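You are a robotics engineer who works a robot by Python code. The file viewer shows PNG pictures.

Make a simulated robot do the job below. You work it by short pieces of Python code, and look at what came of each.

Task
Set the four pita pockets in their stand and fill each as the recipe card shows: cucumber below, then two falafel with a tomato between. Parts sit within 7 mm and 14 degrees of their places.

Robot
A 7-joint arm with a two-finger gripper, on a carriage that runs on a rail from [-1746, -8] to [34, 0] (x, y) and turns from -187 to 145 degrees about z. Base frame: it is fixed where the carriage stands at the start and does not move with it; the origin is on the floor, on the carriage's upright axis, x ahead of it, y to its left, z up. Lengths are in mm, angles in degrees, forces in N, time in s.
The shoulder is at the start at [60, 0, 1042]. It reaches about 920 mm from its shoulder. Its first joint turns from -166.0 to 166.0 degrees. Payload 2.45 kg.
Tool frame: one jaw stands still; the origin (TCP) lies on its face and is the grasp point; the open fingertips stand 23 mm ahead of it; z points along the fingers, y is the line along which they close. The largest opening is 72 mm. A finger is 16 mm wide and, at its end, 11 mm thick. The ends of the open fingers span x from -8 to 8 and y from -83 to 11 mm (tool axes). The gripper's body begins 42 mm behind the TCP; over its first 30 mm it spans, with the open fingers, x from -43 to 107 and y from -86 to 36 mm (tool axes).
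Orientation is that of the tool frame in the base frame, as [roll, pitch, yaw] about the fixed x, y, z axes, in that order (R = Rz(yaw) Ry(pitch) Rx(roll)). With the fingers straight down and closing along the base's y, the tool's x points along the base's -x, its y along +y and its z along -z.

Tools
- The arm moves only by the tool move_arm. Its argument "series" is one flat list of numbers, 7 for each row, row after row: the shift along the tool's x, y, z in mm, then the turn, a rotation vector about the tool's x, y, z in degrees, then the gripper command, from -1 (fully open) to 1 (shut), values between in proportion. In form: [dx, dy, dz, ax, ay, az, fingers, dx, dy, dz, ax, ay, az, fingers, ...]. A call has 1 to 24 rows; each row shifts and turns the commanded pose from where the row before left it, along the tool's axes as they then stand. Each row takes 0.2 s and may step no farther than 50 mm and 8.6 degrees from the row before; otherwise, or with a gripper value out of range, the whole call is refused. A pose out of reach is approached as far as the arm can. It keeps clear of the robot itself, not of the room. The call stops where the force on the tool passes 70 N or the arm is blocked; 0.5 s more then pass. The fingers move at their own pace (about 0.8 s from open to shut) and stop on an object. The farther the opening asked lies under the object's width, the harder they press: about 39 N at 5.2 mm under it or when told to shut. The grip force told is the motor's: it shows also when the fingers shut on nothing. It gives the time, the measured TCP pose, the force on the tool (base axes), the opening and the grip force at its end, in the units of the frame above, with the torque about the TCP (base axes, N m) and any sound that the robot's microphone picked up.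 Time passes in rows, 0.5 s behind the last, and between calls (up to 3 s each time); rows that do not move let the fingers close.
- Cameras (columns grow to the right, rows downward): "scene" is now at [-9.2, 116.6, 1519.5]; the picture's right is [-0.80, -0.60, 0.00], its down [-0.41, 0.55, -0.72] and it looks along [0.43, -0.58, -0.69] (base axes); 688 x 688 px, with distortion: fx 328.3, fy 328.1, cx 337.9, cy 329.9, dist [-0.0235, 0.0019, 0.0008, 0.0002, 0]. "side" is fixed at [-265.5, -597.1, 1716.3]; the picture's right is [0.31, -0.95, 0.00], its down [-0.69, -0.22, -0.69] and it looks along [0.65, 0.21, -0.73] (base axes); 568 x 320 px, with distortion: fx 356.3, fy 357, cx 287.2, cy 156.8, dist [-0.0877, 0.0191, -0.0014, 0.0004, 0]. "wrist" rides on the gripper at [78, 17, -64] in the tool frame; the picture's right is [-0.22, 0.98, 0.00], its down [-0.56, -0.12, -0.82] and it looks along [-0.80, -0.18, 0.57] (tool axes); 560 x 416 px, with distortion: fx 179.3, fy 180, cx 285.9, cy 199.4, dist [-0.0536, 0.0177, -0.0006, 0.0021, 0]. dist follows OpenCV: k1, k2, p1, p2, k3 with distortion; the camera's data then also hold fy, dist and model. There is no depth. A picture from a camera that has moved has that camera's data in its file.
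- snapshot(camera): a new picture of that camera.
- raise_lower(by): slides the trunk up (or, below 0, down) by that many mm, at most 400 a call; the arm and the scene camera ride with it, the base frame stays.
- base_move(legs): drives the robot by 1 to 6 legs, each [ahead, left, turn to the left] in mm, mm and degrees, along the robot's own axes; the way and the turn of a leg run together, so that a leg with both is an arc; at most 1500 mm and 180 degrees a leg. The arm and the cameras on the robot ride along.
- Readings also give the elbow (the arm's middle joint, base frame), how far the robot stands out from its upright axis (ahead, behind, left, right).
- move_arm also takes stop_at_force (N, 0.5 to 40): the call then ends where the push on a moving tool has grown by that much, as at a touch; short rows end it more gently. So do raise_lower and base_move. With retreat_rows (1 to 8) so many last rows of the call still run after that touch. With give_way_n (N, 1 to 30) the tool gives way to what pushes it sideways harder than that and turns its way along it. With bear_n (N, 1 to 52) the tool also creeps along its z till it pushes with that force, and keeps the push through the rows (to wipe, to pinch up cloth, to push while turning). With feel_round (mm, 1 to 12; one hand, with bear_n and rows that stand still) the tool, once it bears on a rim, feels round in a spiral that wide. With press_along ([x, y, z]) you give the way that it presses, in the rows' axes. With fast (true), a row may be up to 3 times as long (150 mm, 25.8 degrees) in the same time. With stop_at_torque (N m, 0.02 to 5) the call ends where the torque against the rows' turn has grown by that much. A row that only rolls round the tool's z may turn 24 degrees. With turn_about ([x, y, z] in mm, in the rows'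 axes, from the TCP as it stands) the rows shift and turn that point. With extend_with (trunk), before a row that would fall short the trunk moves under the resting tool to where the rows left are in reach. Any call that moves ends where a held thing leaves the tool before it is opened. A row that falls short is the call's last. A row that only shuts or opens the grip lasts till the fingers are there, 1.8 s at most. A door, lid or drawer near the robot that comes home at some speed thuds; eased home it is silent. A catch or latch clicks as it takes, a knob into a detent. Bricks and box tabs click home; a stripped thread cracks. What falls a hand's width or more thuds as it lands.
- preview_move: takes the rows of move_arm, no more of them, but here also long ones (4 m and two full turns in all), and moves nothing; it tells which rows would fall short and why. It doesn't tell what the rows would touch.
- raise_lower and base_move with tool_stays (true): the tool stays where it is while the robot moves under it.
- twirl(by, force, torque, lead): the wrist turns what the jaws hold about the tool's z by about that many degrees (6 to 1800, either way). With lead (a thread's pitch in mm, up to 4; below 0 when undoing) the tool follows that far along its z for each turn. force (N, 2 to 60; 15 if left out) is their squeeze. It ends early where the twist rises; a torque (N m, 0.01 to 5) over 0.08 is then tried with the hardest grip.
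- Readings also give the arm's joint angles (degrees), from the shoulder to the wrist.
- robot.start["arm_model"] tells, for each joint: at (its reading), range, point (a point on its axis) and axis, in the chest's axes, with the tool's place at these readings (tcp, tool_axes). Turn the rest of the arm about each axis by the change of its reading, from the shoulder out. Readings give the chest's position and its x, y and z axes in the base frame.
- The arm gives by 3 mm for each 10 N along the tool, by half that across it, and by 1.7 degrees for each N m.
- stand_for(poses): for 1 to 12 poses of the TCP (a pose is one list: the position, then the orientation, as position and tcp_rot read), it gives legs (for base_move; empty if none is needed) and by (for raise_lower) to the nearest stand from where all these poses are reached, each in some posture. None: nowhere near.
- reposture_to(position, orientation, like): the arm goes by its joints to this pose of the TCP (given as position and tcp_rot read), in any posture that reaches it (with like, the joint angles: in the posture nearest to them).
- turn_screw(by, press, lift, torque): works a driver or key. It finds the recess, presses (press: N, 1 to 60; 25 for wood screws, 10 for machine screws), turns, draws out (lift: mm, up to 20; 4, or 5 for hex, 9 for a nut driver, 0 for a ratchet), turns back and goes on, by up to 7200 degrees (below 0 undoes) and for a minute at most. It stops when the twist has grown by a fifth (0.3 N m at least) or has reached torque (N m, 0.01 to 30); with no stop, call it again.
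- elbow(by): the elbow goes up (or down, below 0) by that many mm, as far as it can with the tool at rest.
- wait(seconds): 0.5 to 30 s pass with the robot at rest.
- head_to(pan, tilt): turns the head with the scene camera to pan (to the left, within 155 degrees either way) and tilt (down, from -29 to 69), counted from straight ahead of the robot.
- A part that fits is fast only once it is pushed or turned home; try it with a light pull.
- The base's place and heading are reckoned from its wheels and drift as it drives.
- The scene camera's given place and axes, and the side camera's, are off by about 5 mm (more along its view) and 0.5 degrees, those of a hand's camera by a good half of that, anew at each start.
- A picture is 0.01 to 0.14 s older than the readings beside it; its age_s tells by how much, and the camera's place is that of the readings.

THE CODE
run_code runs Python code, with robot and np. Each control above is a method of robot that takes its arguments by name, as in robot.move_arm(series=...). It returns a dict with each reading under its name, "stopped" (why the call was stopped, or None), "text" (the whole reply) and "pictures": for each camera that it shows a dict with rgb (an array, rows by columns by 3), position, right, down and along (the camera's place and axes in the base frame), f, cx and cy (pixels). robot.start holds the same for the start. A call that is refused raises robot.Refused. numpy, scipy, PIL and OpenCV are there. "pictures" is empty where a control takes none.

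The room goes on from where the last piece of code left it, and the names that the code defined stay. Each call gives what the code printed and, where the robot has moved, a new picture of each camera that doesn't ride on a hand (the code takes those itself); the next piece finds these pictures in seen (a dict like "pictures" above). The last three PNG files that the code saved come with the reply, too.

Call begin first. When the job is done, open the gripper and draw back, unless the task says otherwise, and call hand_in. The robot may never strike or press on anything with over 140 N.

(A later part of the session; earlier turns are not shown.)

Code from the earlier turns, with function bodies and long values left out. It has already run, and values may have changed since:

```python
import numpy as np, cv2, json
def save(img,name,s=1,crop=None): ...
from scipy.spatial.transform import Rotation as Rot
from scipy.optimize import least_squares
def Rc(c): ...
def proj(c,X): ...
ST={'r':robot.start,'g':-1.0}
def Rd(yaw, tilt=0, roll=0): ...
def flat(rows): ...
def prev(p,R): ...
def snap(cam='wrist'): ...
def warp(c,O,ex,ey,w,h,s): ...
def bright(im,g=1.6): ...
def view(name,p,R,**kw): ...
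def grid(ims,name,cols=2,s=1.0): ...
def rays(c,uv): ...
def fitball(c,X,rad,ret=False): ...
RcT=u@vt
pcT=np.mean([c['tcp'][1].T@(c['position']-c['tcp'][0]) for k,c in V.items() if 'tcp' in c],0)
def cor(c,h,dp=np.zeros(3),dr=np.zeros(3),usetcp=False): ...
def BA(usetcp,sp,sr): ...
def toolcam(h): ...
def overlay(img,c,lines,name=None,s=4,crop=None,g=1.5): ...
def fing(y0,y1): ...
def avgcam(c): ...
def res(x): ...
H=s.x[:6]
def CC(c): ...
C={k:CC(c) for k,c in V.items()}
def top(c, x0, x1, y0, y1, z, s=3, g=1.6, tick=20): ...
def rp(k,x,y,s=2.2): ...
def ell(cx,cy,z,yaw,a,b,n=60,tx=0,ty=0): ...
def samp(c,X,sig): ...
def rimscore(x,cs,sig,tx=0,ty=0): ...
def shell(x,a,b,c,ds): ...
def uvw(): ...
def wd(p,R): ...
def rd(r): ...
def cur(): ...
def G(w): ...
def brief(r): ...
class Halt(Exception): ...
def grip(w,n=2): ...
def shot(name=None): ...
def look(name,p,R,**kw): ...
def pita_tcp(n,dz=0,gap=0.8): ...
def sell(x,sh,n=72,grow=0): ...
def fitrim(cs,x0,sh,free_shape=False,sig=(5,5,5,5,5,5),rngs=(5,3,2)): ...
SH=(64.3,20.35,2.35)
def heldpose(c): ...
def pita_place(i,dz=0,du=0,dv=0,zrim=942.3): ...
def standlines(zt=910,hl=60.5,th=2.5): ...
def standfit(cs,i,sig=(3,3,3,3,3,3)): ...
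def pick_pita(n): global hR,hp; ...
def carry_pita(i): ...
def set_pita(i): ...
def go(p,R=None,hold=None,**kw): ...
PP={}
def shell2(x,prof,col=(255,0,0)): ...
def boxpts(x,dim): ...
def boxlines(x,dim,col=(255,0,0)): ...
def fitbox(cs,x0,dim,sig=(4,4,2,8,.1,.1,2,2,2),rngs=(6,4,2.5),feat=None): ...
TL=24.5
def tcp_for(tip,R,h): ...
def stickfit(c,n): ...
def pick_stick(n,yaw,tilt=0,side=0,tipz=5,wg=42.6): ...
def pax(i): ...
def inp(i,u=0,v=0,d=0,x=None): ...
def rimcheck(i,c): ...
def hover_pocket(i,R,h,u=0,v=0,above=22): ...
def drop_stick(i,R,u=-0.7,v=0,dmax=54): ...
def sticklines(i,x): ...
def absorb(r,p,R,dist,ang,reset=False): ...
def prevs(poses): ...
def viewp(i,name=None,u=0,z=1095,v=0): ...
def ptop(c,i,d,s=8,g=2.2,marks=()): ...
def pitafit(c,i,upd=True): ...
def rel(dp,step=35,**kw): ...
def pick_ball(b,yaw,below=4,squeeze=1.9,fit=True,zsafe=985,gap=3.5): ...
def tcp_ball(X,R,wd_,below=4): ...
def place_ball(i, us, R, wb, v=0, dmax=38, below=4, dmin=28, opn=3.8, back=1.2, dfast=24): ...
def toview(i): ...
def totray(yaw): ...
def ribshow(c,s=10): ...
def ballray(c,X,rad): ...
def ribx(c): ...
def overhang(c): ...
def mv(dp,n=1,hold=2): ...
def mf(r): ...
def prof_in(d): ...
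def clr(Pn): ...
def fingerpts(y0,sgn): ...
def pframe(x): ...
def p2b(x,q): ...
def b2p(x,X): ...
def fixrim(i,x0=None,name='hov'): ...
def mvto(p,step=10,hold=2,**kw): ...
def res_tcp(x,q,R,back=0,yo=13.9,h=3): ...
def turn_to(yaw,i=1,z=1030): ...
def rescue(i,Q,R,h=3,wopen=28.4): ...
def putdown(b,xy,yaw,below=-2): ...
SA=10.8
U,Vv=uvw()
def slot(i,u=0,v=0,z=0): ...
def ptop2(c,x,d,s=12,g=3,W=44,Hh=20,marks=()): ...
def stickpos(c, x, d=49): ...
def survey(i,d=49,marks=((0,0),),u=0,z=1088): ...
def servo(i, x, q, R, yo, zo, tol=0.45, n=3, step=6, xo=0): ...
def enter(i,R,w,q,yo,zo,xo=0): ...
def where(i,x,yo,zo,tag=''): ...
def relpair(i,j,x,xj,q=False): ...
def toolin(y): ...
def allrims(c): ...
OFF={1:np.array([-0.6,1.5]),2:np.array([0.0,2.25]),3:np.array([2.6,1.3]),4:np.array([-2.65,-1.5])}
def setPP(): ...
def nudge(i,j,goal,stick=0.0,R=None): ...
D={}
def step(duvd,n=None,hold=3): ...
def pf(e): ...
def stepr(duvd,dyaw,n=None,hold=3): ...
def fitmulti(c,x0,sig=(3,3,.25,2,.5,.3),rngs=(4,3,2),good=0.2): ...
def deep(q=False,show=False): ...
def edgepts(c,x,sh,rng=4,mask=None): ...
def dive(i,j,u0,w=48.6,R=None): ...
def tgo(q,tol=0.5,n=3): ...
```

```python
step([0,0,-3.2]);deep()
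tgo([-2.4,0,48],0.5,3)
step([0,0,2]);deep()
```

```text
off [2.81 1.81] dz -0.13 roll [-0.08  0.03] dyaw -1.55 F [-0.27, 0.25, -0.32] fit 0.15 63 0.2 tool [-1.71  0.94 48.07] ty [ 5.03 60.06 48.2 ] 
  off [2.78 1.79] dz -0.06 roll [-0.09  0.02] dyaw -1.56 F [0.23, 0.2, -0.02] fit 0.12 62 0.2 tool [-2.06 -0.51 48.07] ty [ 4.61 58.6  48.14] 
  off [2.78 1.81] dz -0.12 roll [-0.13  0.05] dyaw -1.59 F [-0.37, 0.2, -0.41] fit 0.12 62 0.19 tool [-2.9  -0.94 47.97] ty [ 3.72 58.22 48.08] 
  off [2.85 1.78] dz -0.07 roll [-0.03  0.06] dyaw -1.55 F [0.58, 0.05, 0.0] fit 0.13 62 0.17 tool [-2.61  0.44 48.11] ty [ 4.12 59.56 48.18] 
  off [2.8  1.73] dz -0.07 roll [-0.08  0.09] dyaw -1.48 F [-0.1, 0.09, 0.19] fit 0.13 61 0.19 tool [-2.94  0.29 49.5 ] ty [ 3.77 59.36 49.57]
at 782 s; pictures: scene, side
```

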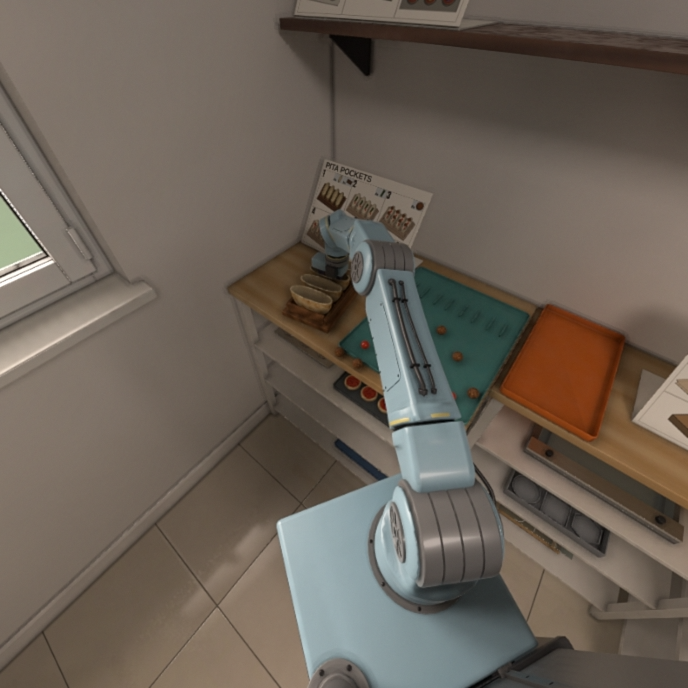

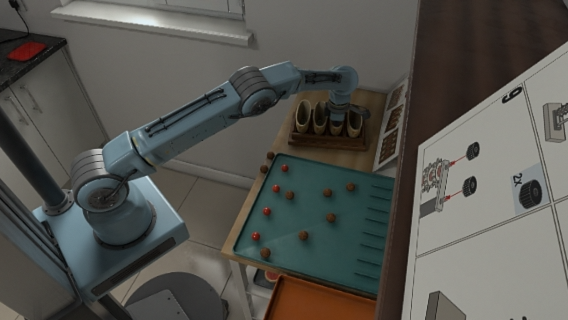

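```python
step([0.5,0,2]);deep()
step(np.array([-1.6,-0.4,53.5])-D['tx']);deep()
step([-1.5,-0.6,0]);deep()
```

```text
off [2.76 1.9 ] dz -0.08 roll [0.03 0.  ] dyaw -1.69 F [-0.32, -0.08, 0.25] fit 0.14 53 0.2 tool [-2.85  0.05 51.49] ty [ 3.8  59.3  51.57] 
  off [2.81 1.8 ] dz -0.07 roll [0.01 0.03] dyaw -1.63 F [-0.12, -0.15, -0.32] fit 0.35 50 0.18 tool [-1.49 -0.36 52.93] ty [ 5.18 58.85 52.93] BAD
Traceback (most recent call last):
  File "code97", line 2, in <module>
    step(np.array([-1.6,-0.4,53.5])-D['tx']);deep()
                                             ~~~~^^
  File "code88", line 31, in deep
    assert ok and e2<0.4 and np.linalg.norm(D['F'])<3,'guard'
           ^^^^^^^^^^^^^^^^^^^^^^^^^^^^^^^^^^^^^^^^^^
AssertionError: guard
at 784 s; pictures: scene, side
```

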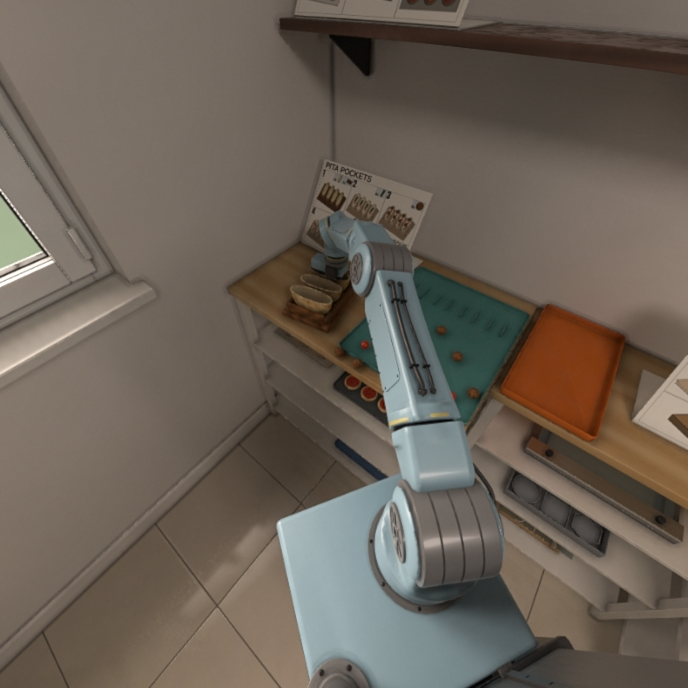

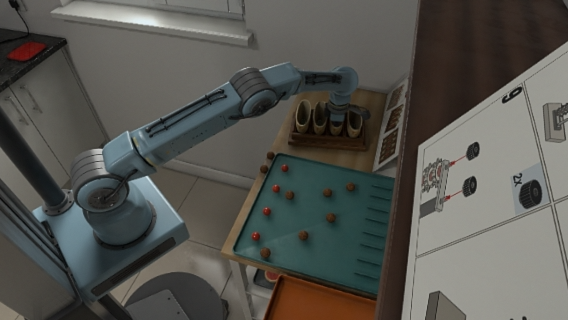

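```python
def fitrim(cs,x0,sh,free_shape=False,sig=(5,5,5,5,5,5),rngs=(5,3,2)):
    x=np.array(x0,float);x0=x.copy();sh=np.array(sh,float)
    for rng in rngs:
        E=[edgepts(c,x,sh,rng) for c in cs]
        def res(z):
            Pn=sell(z[:6],sh);r=[]
            for c,e in zip(cs,E):
                uv=proj(c,Pn);r+=[(uv[i]-q)@n/0.4 for i,q,n in e]
            return np.r_[r,(z[:6]-x0)/np.array(sig)]
        s=least_squares(res,x,loss='soft_l1' if rng>2 else 'cauchy');x=s.x[:6]
    r=np.sort(np.abs(s.fun[:-6]));r=r[:max(1,int(len(r)*0.92))]
    return x,sh,np.sqrt(np.mean(r**2))*0.4*1.2,len(s.fun)-6
deep()
step([-1.6,-0.5,0.3]);deep()
step([-1.2,0,0]);deep()
```

```text
off [2.85 1.75] dz -0.05 roll [-0.07  0.06] dyaw -1.57 F [-0.12, -0.15, -0.32] fit 0.12 50 0.17 tool [-1.55 -0.21 52.86] ty [ 5.19 58.85 52.9 ] 
  off [1.99 1.66] dz -0.03 roll [-0.1   0.09] dyaw -1.08 F [0.28, 0.31, 0.1] fit 0.15 47 0.19 tool [-1.77 -0.62 53.63] ty [ 4.   58.36 53.66] 
  off [1.83 1.66] dz -0.03 roll [-0.04  0.05] dyaw -1.09 F [0.2, 0.28, 0.52] fit 0.15 47 0.15 tool [-1.72 -0.65 53.67] ty [ 3.95 58.34 53.7 ]
at 786 s; pictures: scene, side
```

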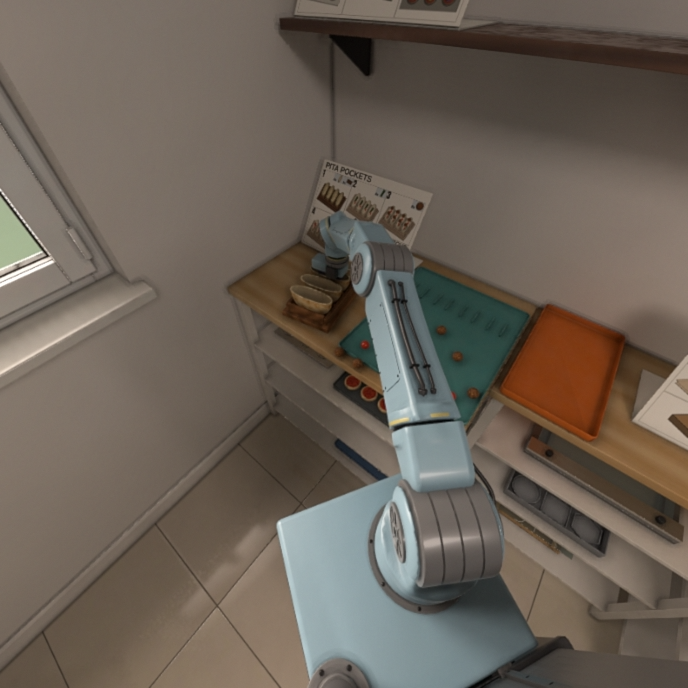

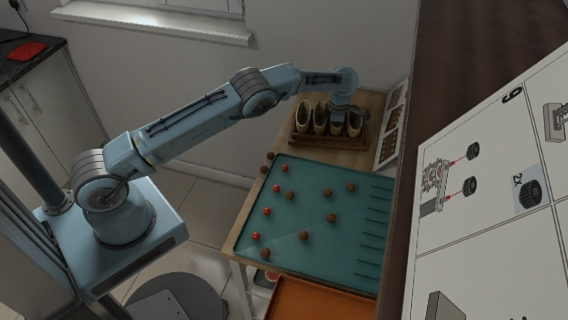

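```python
step([-1.0,-0.8,-0.2]);deep()
```

```text
off [0.3  0.98] dz 0.45 roll [ 0.02 -0.28] dyaw -0.53 F [0.54, 0.02, 0.27] fit 0.1 45 0.17 tool [-1.74 -0.05 54.09] ty [ 2.39 58.27 53.65]
at 787 s; pictures: scene, side
```

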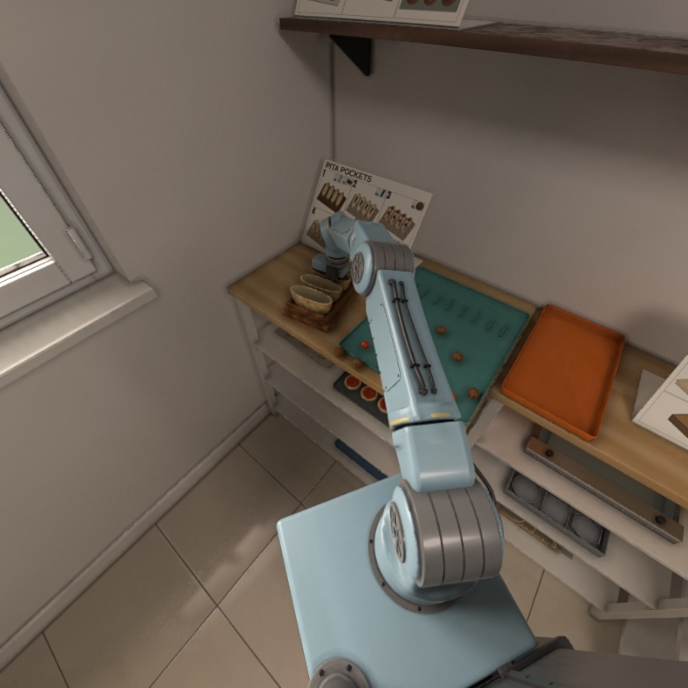

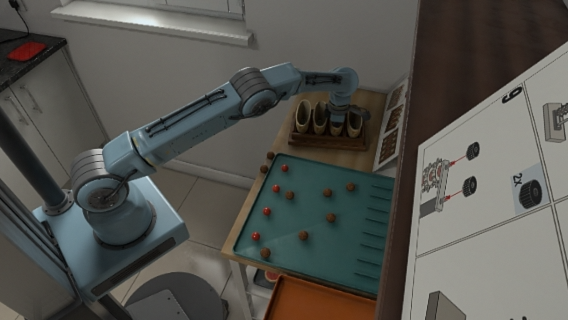

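```python
step([1.2,0,-1.8]);deep()
```

```text
off [0.52 1.64] dz -0.01 roll [-0.16  0.08] dyaw -1.36 F [-0.04, 0.18, -0.34] fit 0.12 51 0.18 tool [-1.81 -1.32 52.22] ty [ 2.53 57.69 52.23]
at 788 s; pictures: scene, side
```

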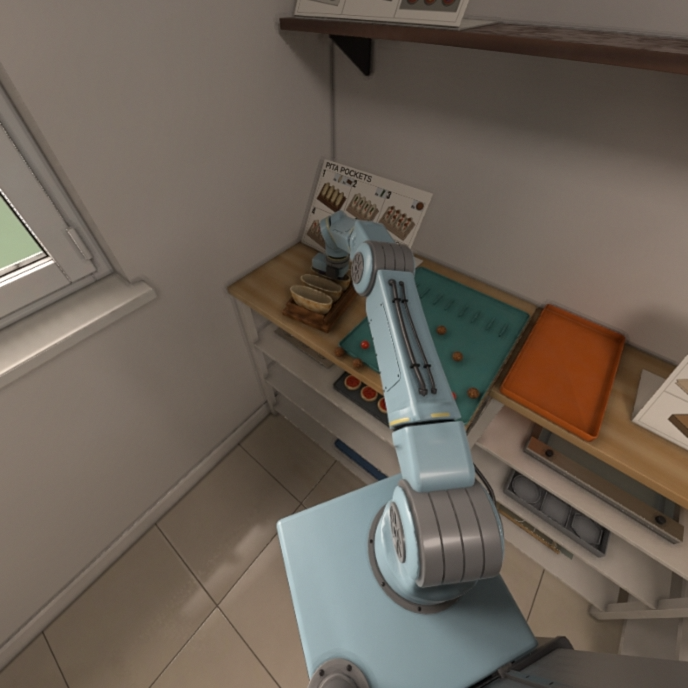

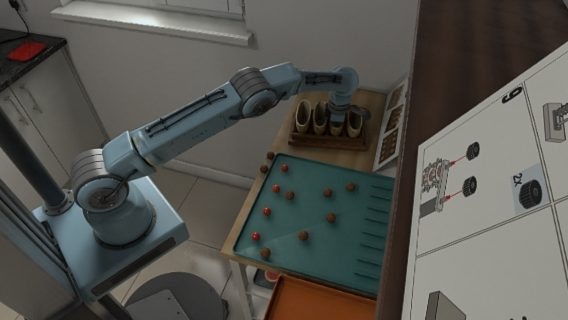

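```python
step([1.2,-1.0,0.9]);deep();print('foot',D['off'][1]+65*np.sin(np.radians(D['x'][4])))
```

```text
off [0.85 1.42] dz -0.03 roll [0.01 0.04] dyaw -1.83 F [-0.03, -0.09, 0.08] fit 0.13 48 0.16 tool [ 0.4  -1.1  53.49] ty [ 5.03 57.63 53.52] 
foot 1.4305101320514093
at 789 s; pictures: scene, side
```

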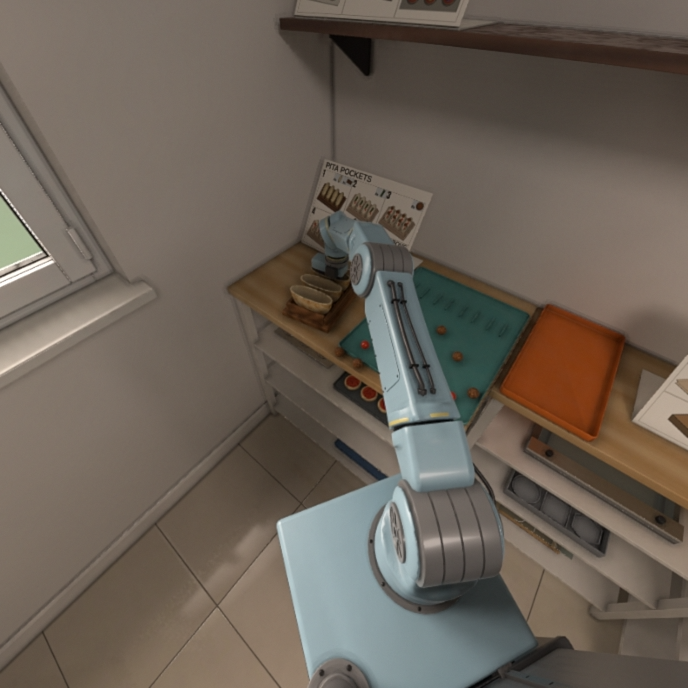

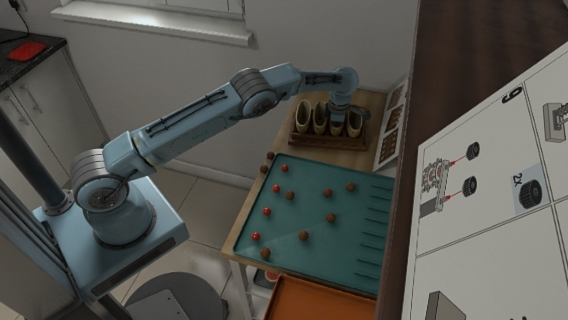

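```python
step([-1.0,-0.8,0]);deep();print('foot',D['off'][1]+65*np.sin(np.radians(D['x'][4])))
```

```text
off [0.62 1.31] dz -0.07 roll [0.04 0.1 ] dyaw -1.63 F [-0.01, 0.3, 0.21] fit 0.12 48 0.18 tool [-0.28 -1.48 53.32] ty [ 4.16 57.15 53.4 ] 
foot 1.3601019804279626
at 790 s; pictures: scene, side
```

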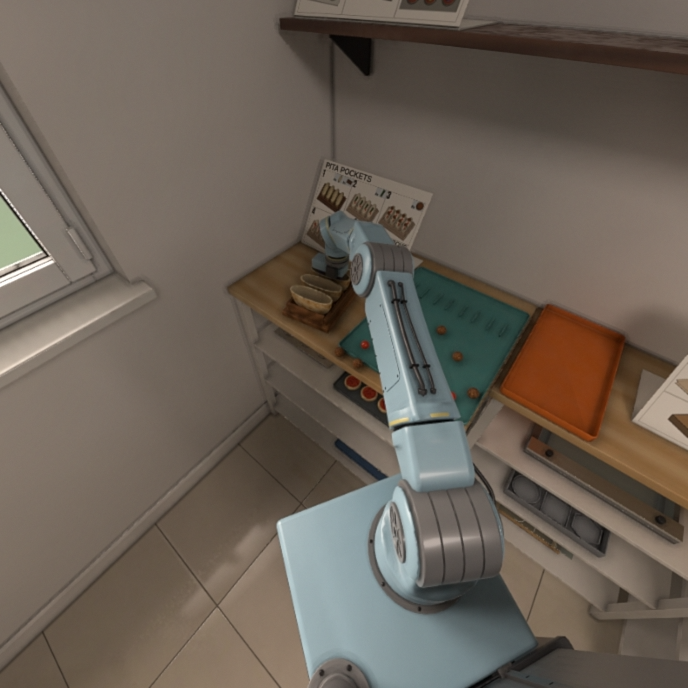

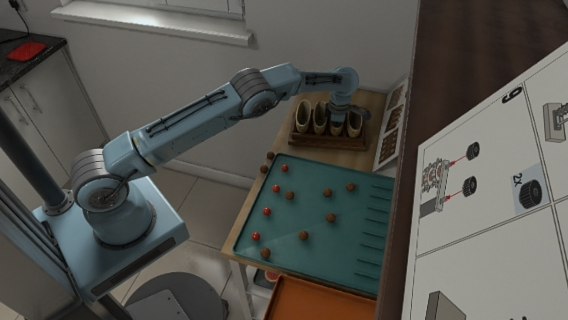

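```python
step([-0.4,-0.8,0]);deep();print('foot',D['off'][1]+65*np.sin(np.radians(D['x'][4])))
print(ST['r'].keys())
```

```text
off [-0.34 -1.  ] dz -0.06 roll [-0.07 -0.01] dyaw -1.49 F [0.24, 0.18, 0.21] fit 0.13 46 0.16 tool [-0.67 -0.96 54.33] ty [ 2.8  55.39 54.39] 
foot -1.0872106970842539
dict_keys(['stopped', 'text', 'time', 'position', 'tcp_rot', 'wrist_force', 'mean force', 'moment', 'width', 'grasp_force', 'joint angles', 'elbow', "joints allow a turn about the tool's z of", 'trunk travel left (down, up)', 'robot x, y, heading', 'stands out', 'chest position', 'chest axes', 'head pan, tilt', 'pictures'])
at 791 s; pictures: scene, side
```

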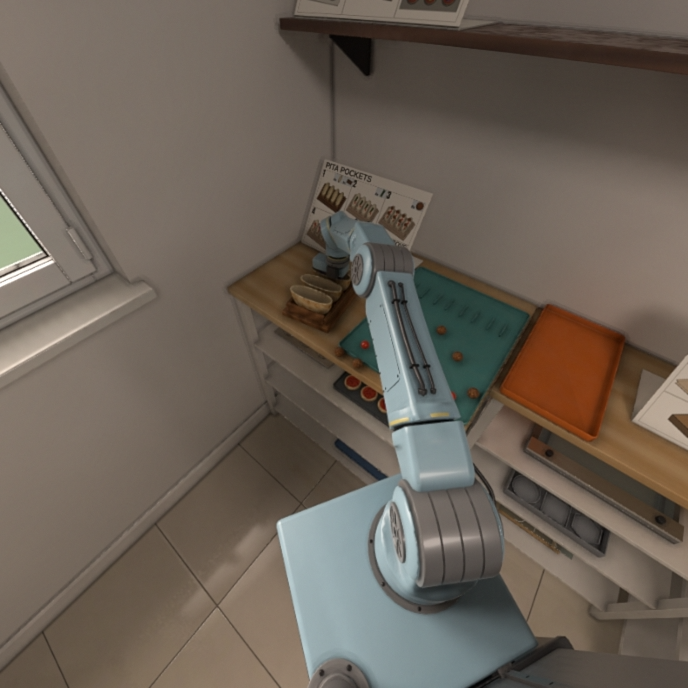

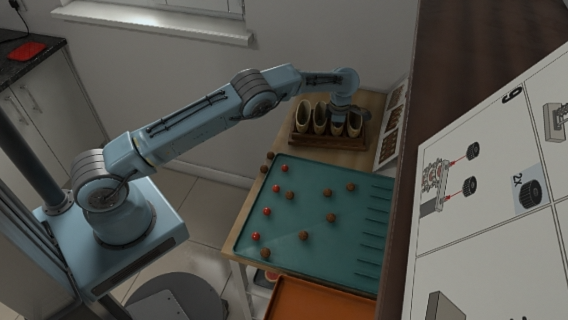

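```python
step([0.9,0.9,-2.6]);deep()
step(np.array([0.9,0,51.6])-D['tx']);deep()
```

```text
off [-0.24 -0.96] dz -0.09 roll [-0.07  0.07] dyaw -1.37 F [-0.34, -0.04, 0.18] fit 0.14 53 0.17 tool [ 0.54 -0.23 50.52] ty [ 4.06 56.13 50.62] 
  off [-0.37 -0.95] dz -0.04 roll [-0.01 -0.01] dyaw -1.53 F [0.25, -0.09, 0.17] fit 0.16 52 0.17 tool [ 0.55 -0.32 51.79] ty [ 4.02 56.05 51.83]
at 793 s; pictures: scene, side
```

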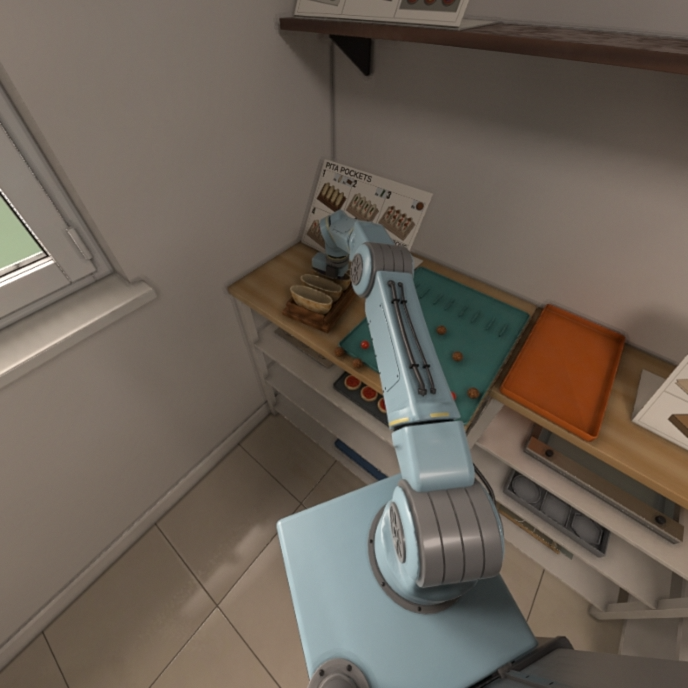

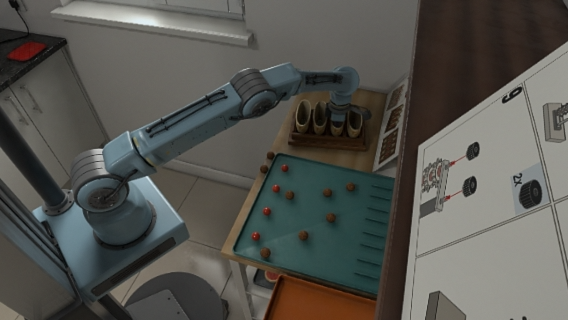

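```python
step([0.8,0.2,0]);deep();umax3=D['tx'][0]
OFF[3]=D['off'].copy();PP[3][3]=PP[4][3]+D['x'][3]-D['y'][3]
step([-1.0,0,-5]);deep();OFF[3]=D['off'].copy();setPP()
for k in range(3): step([0,0,-7]);deep(q=True)
deep()
print(ST['r']['text'])
```

```text
off [-0.22 -0.97] dz -0.07 roll [-0.03  0.05] dyaw -1.22 F [0.37, -0.23, 0.29] fit 0.13 53 0.19 tool [ 0.9   1.08 51.49] ty [ 4.5  57.42 51.56] 
  off [-0.34 -0.9 ] dz -0.13 roll [-0.11  0.09] dyaw -1.29 F [-0.39, 0.0, 0.13] fit 0.1 63 0.16 tool [-0.18  0.72 46.23] ty [ 3.34 57.16 46.36] 
  off [-0.31 -1.02] dz -0.07 roll [-0.09  0.05] dyaw -1.2 F [-0.09, 0.13, 0.28] fit 0.13 61 0.15 tool [ 0.73  0.06 25.3 ] ty [ 4.31 56.35 25.37] 
time: 800.7
position: [629.6, -481.9, 943.8]
tcp_rot: [-179.9, -0.1, -79.4]
wrist_force: [0.8, -0.4, 1.0]
mean force: [-0.09, 0.13, 0.28]
moment: [0.01, 0.06, -0.02]
width: 48.7
grasp_force: 0.0
joint angles: [13.6, 69.4, 14.5, 42.6, -38.0, 81.8, -157.7]
elbow: [369.7, -297.3, 1208.5]
joints allow a turn about the tool's z of: [360.0, -20.0]
trunk travel left (down, up): [-581.0, 9.0]
robot x, y, heading: [29.8, -2.4, -30.3]
stands out: [833.0, 1767.0, 223.0, 1124.0]
chest position: [30.9, -0.6, 1097.7]
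chest axes: [[0.8605, -0.5095, 0.0], [0.5095, 0.8605, 0.0], [0.0, 0.0, 1.0]]
head pan, tilt: [-20.0, 48.0]
at 801 s; pictures: scene, side
```

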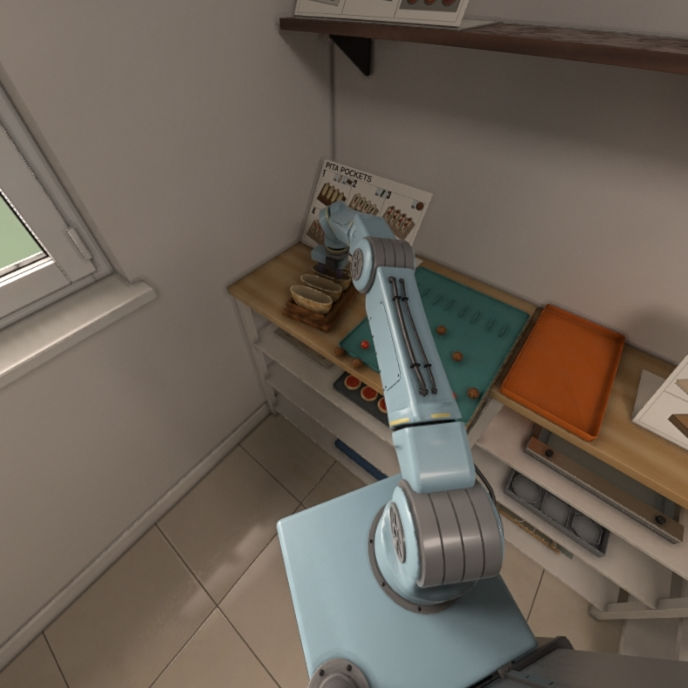

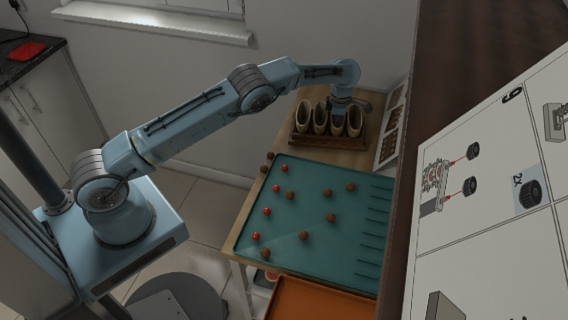

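```python
print(H,pcT)
def shot2(name='hov'):
    c=snap();p,R=cur();n=dict(c)
    M=0.3*(RcT@R.T)+0.7*Rc(c);u_,s_,v_=np.linalg.svd(M);M=u_@v_;Re=M.T@RcT
    n['position']=p+Re@pcT;n['right'],n['down'],n['along']=M
    n=cor(n,H);n['tcp']=(p,Re);C[name]=n;return n
def deep(q=False,show=False,pt=None):
    i,j=D['i'],D['j'];c=shot2()
    y,_,e2,m2=fitrim([c],D['y'],SH,sig=(3,3,2,1.5,.3,.3),rngs=(14,6,3,2))
    x0=np.array(D['x']);x0[:3]+=y[:3]-D['y'][:3];x0[4:]=0;x0[2]=y[2]
    if j==i+1:c['_occ']=proj(c,sell(y,SH,grow=4.4))
    x,e,m=fitmulti(c,x0);c['_occ']=None
    d=(x[:3]-slot(i))-(y[:3]-slot(j));o=np.array([d@U,d@Vv,d[2]]);p,R1=c['tcp'];tp=p+R1@([0,-ST['r']['width']/2,TL] if pt is None else pt)
    ok=e<0.3 and m>20
    D['x']=x if ok else x0
    D['y']=y;D['ty']=b2p(y,tp)
    if ok:D['off']=OFF[j]+o[:2]
    D['tx']=b2p(D['x'],tp);D['F']=mf(ST['r']) or [0,0,0]
    if not q:print('  off',(OFF[j]+o[:2]).round(2),'dz',o[2].round(2),'roll',x[4:].round(2),y[4:].round(2),'dyaw',(x[3]-y[3]).round(2),'F',D['F'],'fit',round(e,2),m,round(e2,2),'tool',D['tx'],'ty',D['ty'],'' if ok else 'BAD')
    if show:
        im=cv2.resize(bright(c['rgb'],1.5),None,fx=2,fy=2,interpolation=cv2.INTER_CUBIC)
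        for xx in (x,y):
            for q in proj(c,sell(xx,SH)): cv2.circle(im,(int(q[0]*2+.5),int(q[1]*2+.5)),1,(0,255,0),-1)
        save(im,'w.png')
    assert ok and e2<0.4 and np.linalg.norm(D['F'])<3,'guard'
def rep(tag): deep(q=True);r=ST['r'];print(tag,D['tx'].round(2),D['ty'].round(2),r['position'],r['tcp_rot'],r['joint angles'],r['chest position'][2])
rep('rest');rep('rest')
def trunk(by):
    r=robot.raise_lower(by=by);ST['r']=r;ST['p']=ST['p']+[0,0,by];return r
for by in (-2,-1,-0.5,3.5):
    try: trunk(by);rep('trunk %g'%by)
    except Exception as e: print(by,e)
```

```text
[ 9.79 -2.26 -0.7   0.   -0.31 -0.16] [ 76.74  17.38 -64.8 ]
rest [ 0.84 -0.05 25.36] [ 4.43 56.22 25.42] [629.6, -481.9, 943.8] [-179.9, -0.1, -79.4] [13.6, 69.4, 14.5, 42.6, -38.0, 81.8, -157.7] 1097.7
rest [ 0.84 -0.05 25.37] [ 4.42 56.22 25.42] [629.6, -481.9, 943.8] [-179.9, -0.1, -79.4] [13.6, 69.4, 14.5, 42.6, -38.0, 81.8, -157.7] 1097.7
trunk -2 [ 0.86 -0.   27.66] [ 4.4  56.26 27.72] [629.2, -481.2, 941.6] [-179.9, -0.1, -79.3] [13.6, 69.6, 14.5, 42.7, -38.0, 81.6, -157.6] 1097.7
trunk -1 [ 0.81 -0.08 28.62] [ 4.38 56.25 28.76] [628.6, -481.7, 940.0] [-179.9, -0.1, -79.3] [13.6, 69.6, 14.5, 42.7, -37.9, 81.5, -157.6] 1097.7
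trunk -0.5 [ 0.8  -0.05 28.63] [ 4.36 56.27 28.76] [628.6, -481.7, 940.0] [-179.9, -0.1, -79.3] [13.6, 69.6, 14.5, 42.7, -37.9, 81.5, -157.6] 1097.7
trunk 3.5 [ 0.82 -0.03 25.28] [ 4.36 56.33 25.4 ] [628.7, -480.9, 943.8] [-179.9, -0.1, -79.4] [13.6, 69.4, 14.5, 42.7, -38.0, 81.8, -157.7] 1097.7
at 803 s; pictures: scene, side
```

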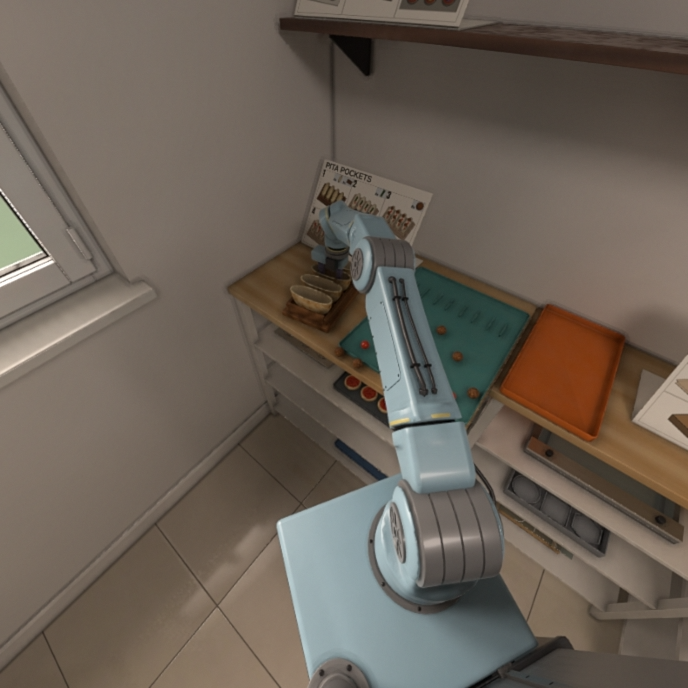

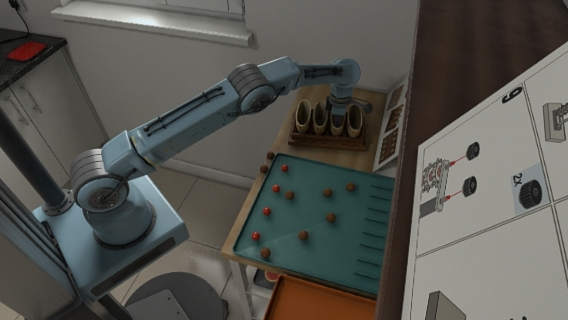

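```python
def rep(tag): 
    deep(q=True);r=ST['r'];t=D['tx'];print(tag,t.round(2),'d',(t-D.get('last',t)).round(2),r['position'],r['tcp_rot']);D['last']=t.copy()
rep('start')
for k in range(6): step([0.3,0,0],hold=1);rep('u+.3')
for k in range(6): step([-0.3,0,0],hold=1);rep('u-.3')
for k in range(6): step([0,0,1.0*(-1)**k],hold=1);rep('d%+d'%(-1)**k)
for k in range(4): step([0,0.5*(-1)**(k//2),0],hold=1);rep('v%+.1f'%(0.5*(-1)**(k//2)))
```

```text
start [ 0.84 -0.   25.31] d [0. 0. 0.] [628.7, -480.9, 943.8] [-179.9, -0.1, -79.4]
u+.3 [ 0.83  0.01 25.54] d [-0.    0.02  0.23] [628.7, -481.0, 943.6] [-179.9, -0.1, -79.4]
u+.3 [ 0.79  0.02 25.63] d [-0.05  0.01  0.09] [628.7, -480.9, 943.5] [-179.9, -0.1, -79.4]
u+.3 [ 0.84  0.02 25.58] d [ 0.05 -0.   -0.04] [628.7, -480.9, 943.6] [-179.9, -0.1, -79.3]
u+.3 [ 0.84 -0.   25.58] d [ 0.01 -0.03 -0.01] [628.7, -480.9, 943.6] [-179.9, -0.1, -79.4]
u+.3 [ 2.36 -0.58 25.65] d [ 1.51 -0.58  0.08] [630.6, -481.2, 943.4] [-179.9, -0.1, -79.4]
u+.3 [ 2.18 -0.47 25.63] d [-0.18  0.11 -0.02] [630.4, -481.2, 943.4] [-179.9, -0.1, -79.4]
u-.3 [ 2.22 -0.47 25.53] d [ 0.04  0.01 -0.11] [630.4, -481.2, 943.5] [-179.9, -0.1, -79.4]
u-.3 [ 1.65  0.75 25.49] d [-0.57  1.22 -0.04] [628.8, -480.7, 944.2] [-179.9, -0.1, -79.3]
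u-.3 [ 1.75  0.53 25.53] d [ 0.11 -0.23  0.04] [629.0, -480.9, 944.2] [-179.9, -0.1, -79.4]
u-.3 [ 1.66  0.57 26.61] d [-0.09  0.05  1.08] [629.6, -480.9, 942.9] [-179.9, -0.1, -79.4]
u-.3 [ 0.75  0.07 25.5 ] d [-0.91 -0.51 -1.1 ] [628.5, -481.0, 943.6] [-179.9, -0.1, -79.4]
u-.3 [-0.07 -0.33 25.69] d [-0.82 -0.4   0.18] [628.2, -482.1, 944.1] [-179.9, -0.1, -79.4]
d+1 [-0.02 -0.44 26.57] d [ 0.05 -0.11  0.88] [626.8, -481.7, 942.2] [-179.9, -0.1, -79.3]
d-1 [-0.11 -0.31 25.58] d [-0.09  0.13 -0.99] [627.1, -483.3, 943.9] [-179.9, -0.1, -79.4]
d+1 [-0.01 -0.39 26.67] d [ 0.09 -0.07  1.09] [628.2, -481.9, 943.2] [-179.9, -0.1, -79.4]
d-1 [-0.09 -0.34 25.49] d [-0.07  0.05 -1.18] [626.9, -482.1, 944.1] [-179.9, -0.1, -79.4]
d+1 [ 0.52 -1.43 26.85] d [ 0.61 -1.09  1.37] [627.7, -482.2, 941.5] [-179.9, -0.1, -79.4]
d-1 [ 0.15 -0.83 25.28] d [-0.37  0.59 -1.58] [627.5, -483.0, 943.4] [-179.9, -0.1, -79.4]
v+0.5 [-0.19  0.2  25.1 ] d [-0.35  1.04 -0.17] [627.5, -482.1, 944.7] [-179.9, -0.1, -79.3]
v+0.5 [-0.23  0.16 25.28] d [-0.04 -0.04  0.18] [627.6, -482.2, 944.6] [-179.9, -0.1, -79.4]
v-0.5 [-0.2   0.25 25.35] d [0.03 0.09 0.06] [627.6, -482.1, 944.5] [-179.9, -0.1, -79.4]
v-0.5 [ 0.27 -0.54 25.57] d [ 0.47 -0.79  0.22] [627.8, -483.0, 944.2] [-179.9, -0.1, -79.4]
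at 814 s; pictures: scene, side
```

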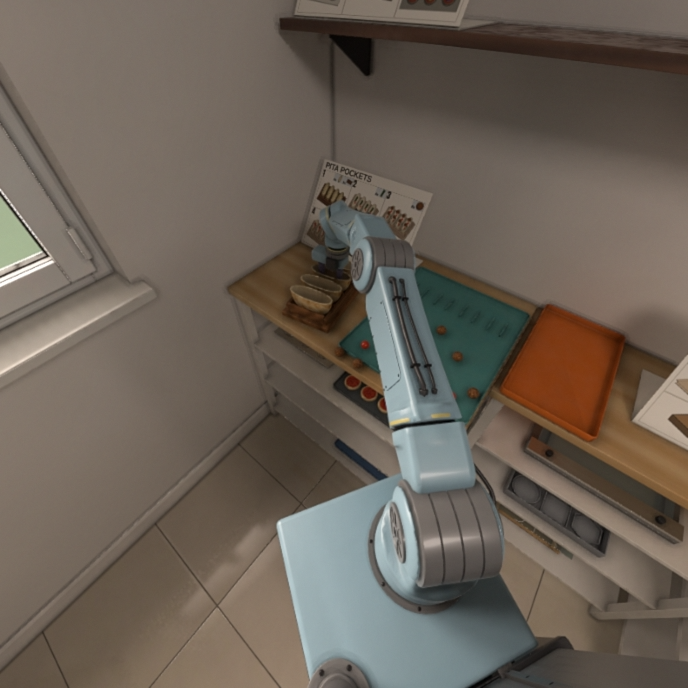

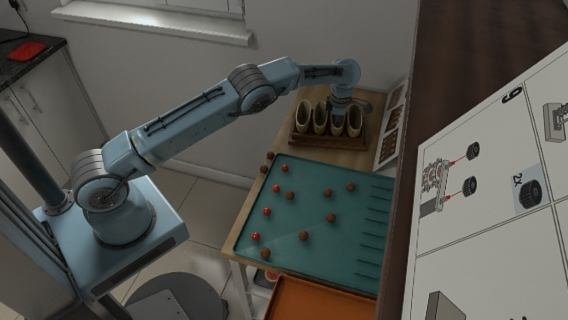

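```python
def fine(du,dv,hold=1):
    p,R=cur();dp=pframe(D['x'])[1]@np.array([du,dv,0.]);L=181.6+TL
    w=np.cross(R[:,2],dp)/L;R2=Rot.from_rotvec(w).as_matrix()@R;p2=p-181.6*R[:,2]+181.6*R2[:,2]
    rows=[list(R.T@(p2-p))+list(np.degrees(R.T@w))+[ST['g']]]+[[0,0,0,0,0,0,ST['g']]]*hold
    r=robot.move_arm(series=flat(rows));ST['r']=r;ST['p']=p2;ST['R']=R2;return r
def rep(tag): 
    deep(q=True);r=ST['r'];t=D['tx'];print(tag,t.round(2),'d',(t-D.get('last',t)).round(2),r['joint angles']);D['last']=t.copy()
for k in range(5): fine(0.3,0);rep('u+.3')
for k in range(5): fine(-0.3,0);rep('u-.3')
for k in range(3): fine(0,0.4);rep('v+.4')
for k in range(3): fine(0,-0.4);rep('v-.4')
```

```text
u+.3 [ 0.23 -0.56 25.4 ] d [-0.04 -0.02 -0.17] [13.6, 69.4, 14.5, 42.6, -38.0, 81.9, -157.8]
u+.3 [ 0.24 -0.58 25.35] d [ 0.01 -0.02 -0.05] [13.6, 69.4, 14.5, 42.6, -38.0, 81.9, -157.8]
u+.3 [ 1.13 -0.11 25.28] d [ 0.89  0.47 -0.07] [13.5, 69.5, 14.5, 42.5, -38.0, 82.0, -157.8]
u+.3 [ 2.64 -0.72 26.46] d [ 1.5  -0.6   1.18] [13.4, 69.9, 14.4, 41.7, -38.1, 82.3, -158.0]
u+.3 [ 2.4  -0.72 25.03] d [-0.24 -0.01 -1.43] [13.6, 69.7, 14.7, 42.0, -37.8, 82.1, -158.1]
u-.3 [ 2.04  0.48 25.07] d [-0.36  1.2   0.04] [13.7, 69.4, 14.8, 42.6, -37.7, 81.8, -157.8]
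u-.3 [ 1.09 -0.23 25.2 ] d [-0.95 -0.71  0.13] [13.8, 69.4, 14.8, 42.7, -37.7, 81.7, -157.9]
u-.3 [ 1.34 -0.03 25.28] d [0.25 0.2  0.08] [13.5, 69.4, 14.5, 42.5, -38.0, 81.9, -157.8]
u-.3 [ 0.5   0.29 25.7 ] d [-0.84  0.32  0.42] [13.6, 69.3, 14.5, 42.9, -37.9, 81.6, -157.6]
u-.3 [ 0.38  0.25 25.62] d [-0.12 -0.04 -0.08] [13.6, 69.3, 14.5, 42.9, -37.9, 81.6, -157.6]
v+.4 [ 0.45  0.24 24.52] d [ 0.07 -0.   -1.1 ] [13.6, 69.2, 14.5, 42.9, -37.9, 81.7, -157.7]
v+.4 [ 0.06  0.88 25.87] d [-0.39  0.64  1.35] [13.6, 69.5, 14.4, 42.5, -38.0, 82.5, -158.1]
v+.4 [-0.05  1.1  25.69] d [-0.12  0.22 -0.18] [13.6, 69.5, 14.4, 42.4, -38.0, 82.5, -158.1]
v-.4 [-0.    1.08 25.71] d [ 0.05 -0.02  0.02] [13.6, 69.5, 14.4, 42.4, -38.0, 82.5, -158.1]
v-.4 [-0.05  1.08 25.7 ] d [-0.05 -0.   -0.01] [13.6, 69.5, 14.4, 42.4, -38.0, 82.5, -158.1]
v-.4 [ 0.35  0.47 25.22] d [ 0.39 -0.61 -0.48] [13.6, 69.2, 14.5, 43.1, -37.9, 81.6, -157.6]
at 823 s; pictures: scene, side
```

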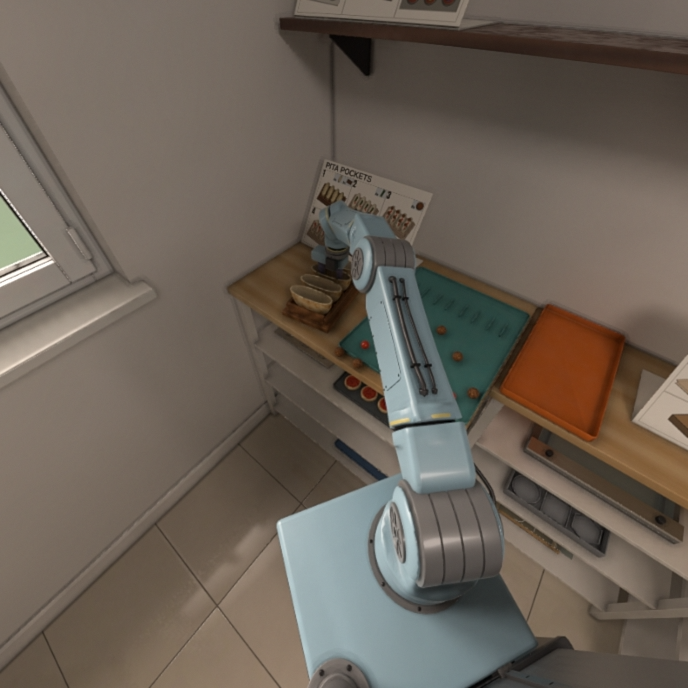

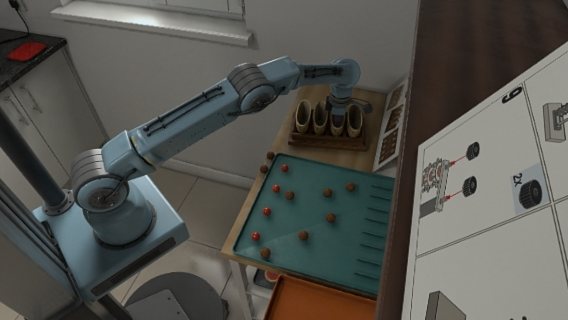

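```python
mv([0,0,55],5);ST['P']=1.5;ST['Pr']=0.05
for tilt in (0,3,6):
  for d in (-25,0,52):
    R=Rd(270+PP[4][3],tilt);print(tilt,d,round(wd(p2b(PP[4],[2.6,0,d])+R@[0,24.3,-TL],R),1),end=' | ')
  print()
print(Rd(280,6)[:,2]@Vv, Rd(280,0,10)[:,2]@U)
from scipy.optimize import brentq
for Rr in (12.1,12.5,12.7,13):
    L=[(u,brentq(lambda d:clr([[u,0,d]])[0]-Rr,20,50)) for u in np.arange(24,38,1.)]
    print(Rr,'min dist',min(np.hypot(u-25.2,d-36.2) for u,d in L).round(2),[ (u,round(d,1)) for u,d in L if abs(np.hypot(u-22.75,49-d)-Rr)<0.6])
print(list(C.keys()))
```

```text
0 -25 756.9 | 0 0 754.7 | 0 52 752.8 | 
3 -25 748.2 | 3 0 746.0 | 3 52 744.1 | 
6 -25 739.5 | 6 0 737.3 | 6 52 735.4 | 
-0.10451827425214055 0.17363125113877972
Traceback (most recent call last):
  File "code110", line 9, in <module>
    L=[(u,brentq(lambda d:clr([[u,0,d]])[0]-Rr,20,50)) for u in np.arange(24,38,1.)]
          ~~~~~~^^^^^^^^^^^^^^^^^^^^^^^^^^^^^^^^^^^^^
ValueError: f(a) and f(b) must have different signs
at 824 s; pictures: scene, side
```

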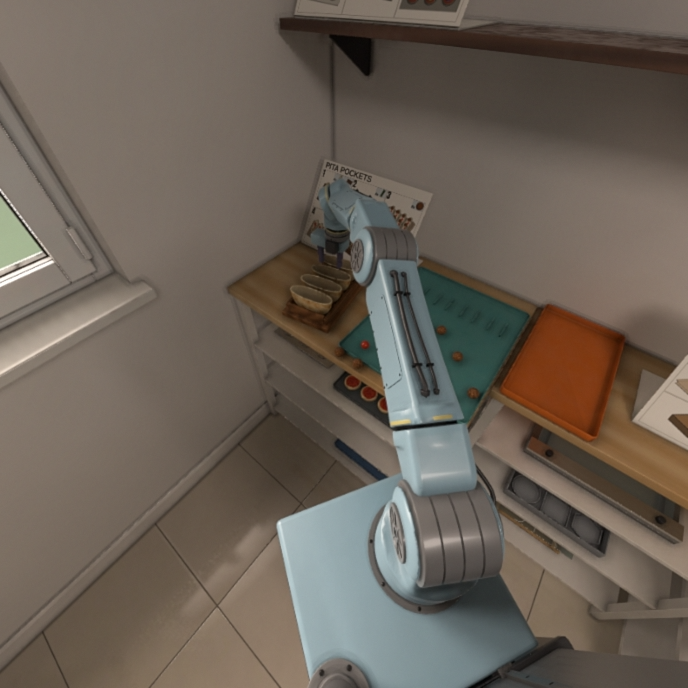

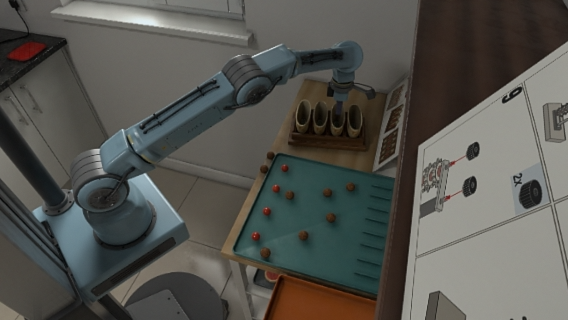

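```python
def own(q=False,show=False,pt=None,zs=2.0):
    c=shot2();x0=np.array(D['x']);x0[4:]=0
    x,e,m=fitmulti(c,x0,sig=(3,3,zs,2,.4,.3),rngs=(5,3,2))
    p,R1=c['tcp'];tp=p+R1@([0,-ST['r']['width']/2,TL] if pt is None else pt);ok=e<0.3 and m>20
    if ok:D['x']=x
    D['y']=D['x'];D['tx']=b2p(D['x'],tp);D['F']=mf(ST['r']) or [0,0,0];d=x[:3]-slot(D['i']);D['abs']=np.array([d@U,d@Vv,d[2]])
    if not q:print('  abs',D['abs'].round(2),'roll',x[4:].round(2),'yaw',(x[3]-SA).round(2),'F',D['F'],'fit',round(e,2),m,'tool',D['tx'],'' if ok else 'BAD')
    if show:
        im=cv2.resize(bright(c['rgb'],1.5),None,fx=2,fy=2,interpolation=cv2.INTER_CUBIC)
        for q_ in proj(c,sell(x,SH)): cv2.circle(im,(int(q_[0]*2+.5),int(q_[1]*2+.5)),1,(0,255,0),-1)
        save(im,'w.png')
    assert ok and np.linalg.norm(D['F'])<3,'guard'
for Rr in (12.1,12.5,12.7,13):
    uu,dd=np.meshgrid(np.arange(24,38,.1),np.arange(30,48,.1));cl=clr(np.c_[uu.ravel(),0*uu.ravel(),dd.ravel()]).reshape(uu.shape)
    m=cl<=Rr;k=np.argmin(np.abs(cl-Rr)+np.abs(np.hypot(uu-22.75,49-dd)-Rr))
    print(Rr,np.hypot(uu-25.2,dd-36.2)[m].min().round(2),uu.ravel()[k].round(1),dd.ravel()[k].round(1))
R4=Rd(270+PP[4][3],9.5);i=4
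t=p2b(PP[4],[2.6,3,-22])+R4@[0,24.3,-TL];print(wd(t,R4),prev(t,R4) if False else '')
go(t+[-8,10,8],R4,q=True);go(t,R4)
D.update(i=4,j=3,x=PP[4].copy(),y=PP[4].copy());own(show=True)
```

```text
12.1 10.68 33.4 43.2
12.5 9.85 33.3 42.3
12.7 9.42 33.2 41.8
13 8.73 33.0 41.0
726.6770732596493 
   err [ 0.55 -2.67  1.28] [-0.05  0.22 -0.24]
t 826.1 pos [638.2, -530.9, 990.8] F [0.4, 0.5, 0.8] w 48.7 gf 0.0 J [12, 72, 11, 28, -42, 87, -164] 
  abs [ -2.44  -1.14 945.28] roll [-0.19 -0.04] yaw 1.1 F [0, 0, 0] fit 0.13 65 tool [  2.66   3.08 -21.39]
at 826 s; pictures: scene, side, w.png
```

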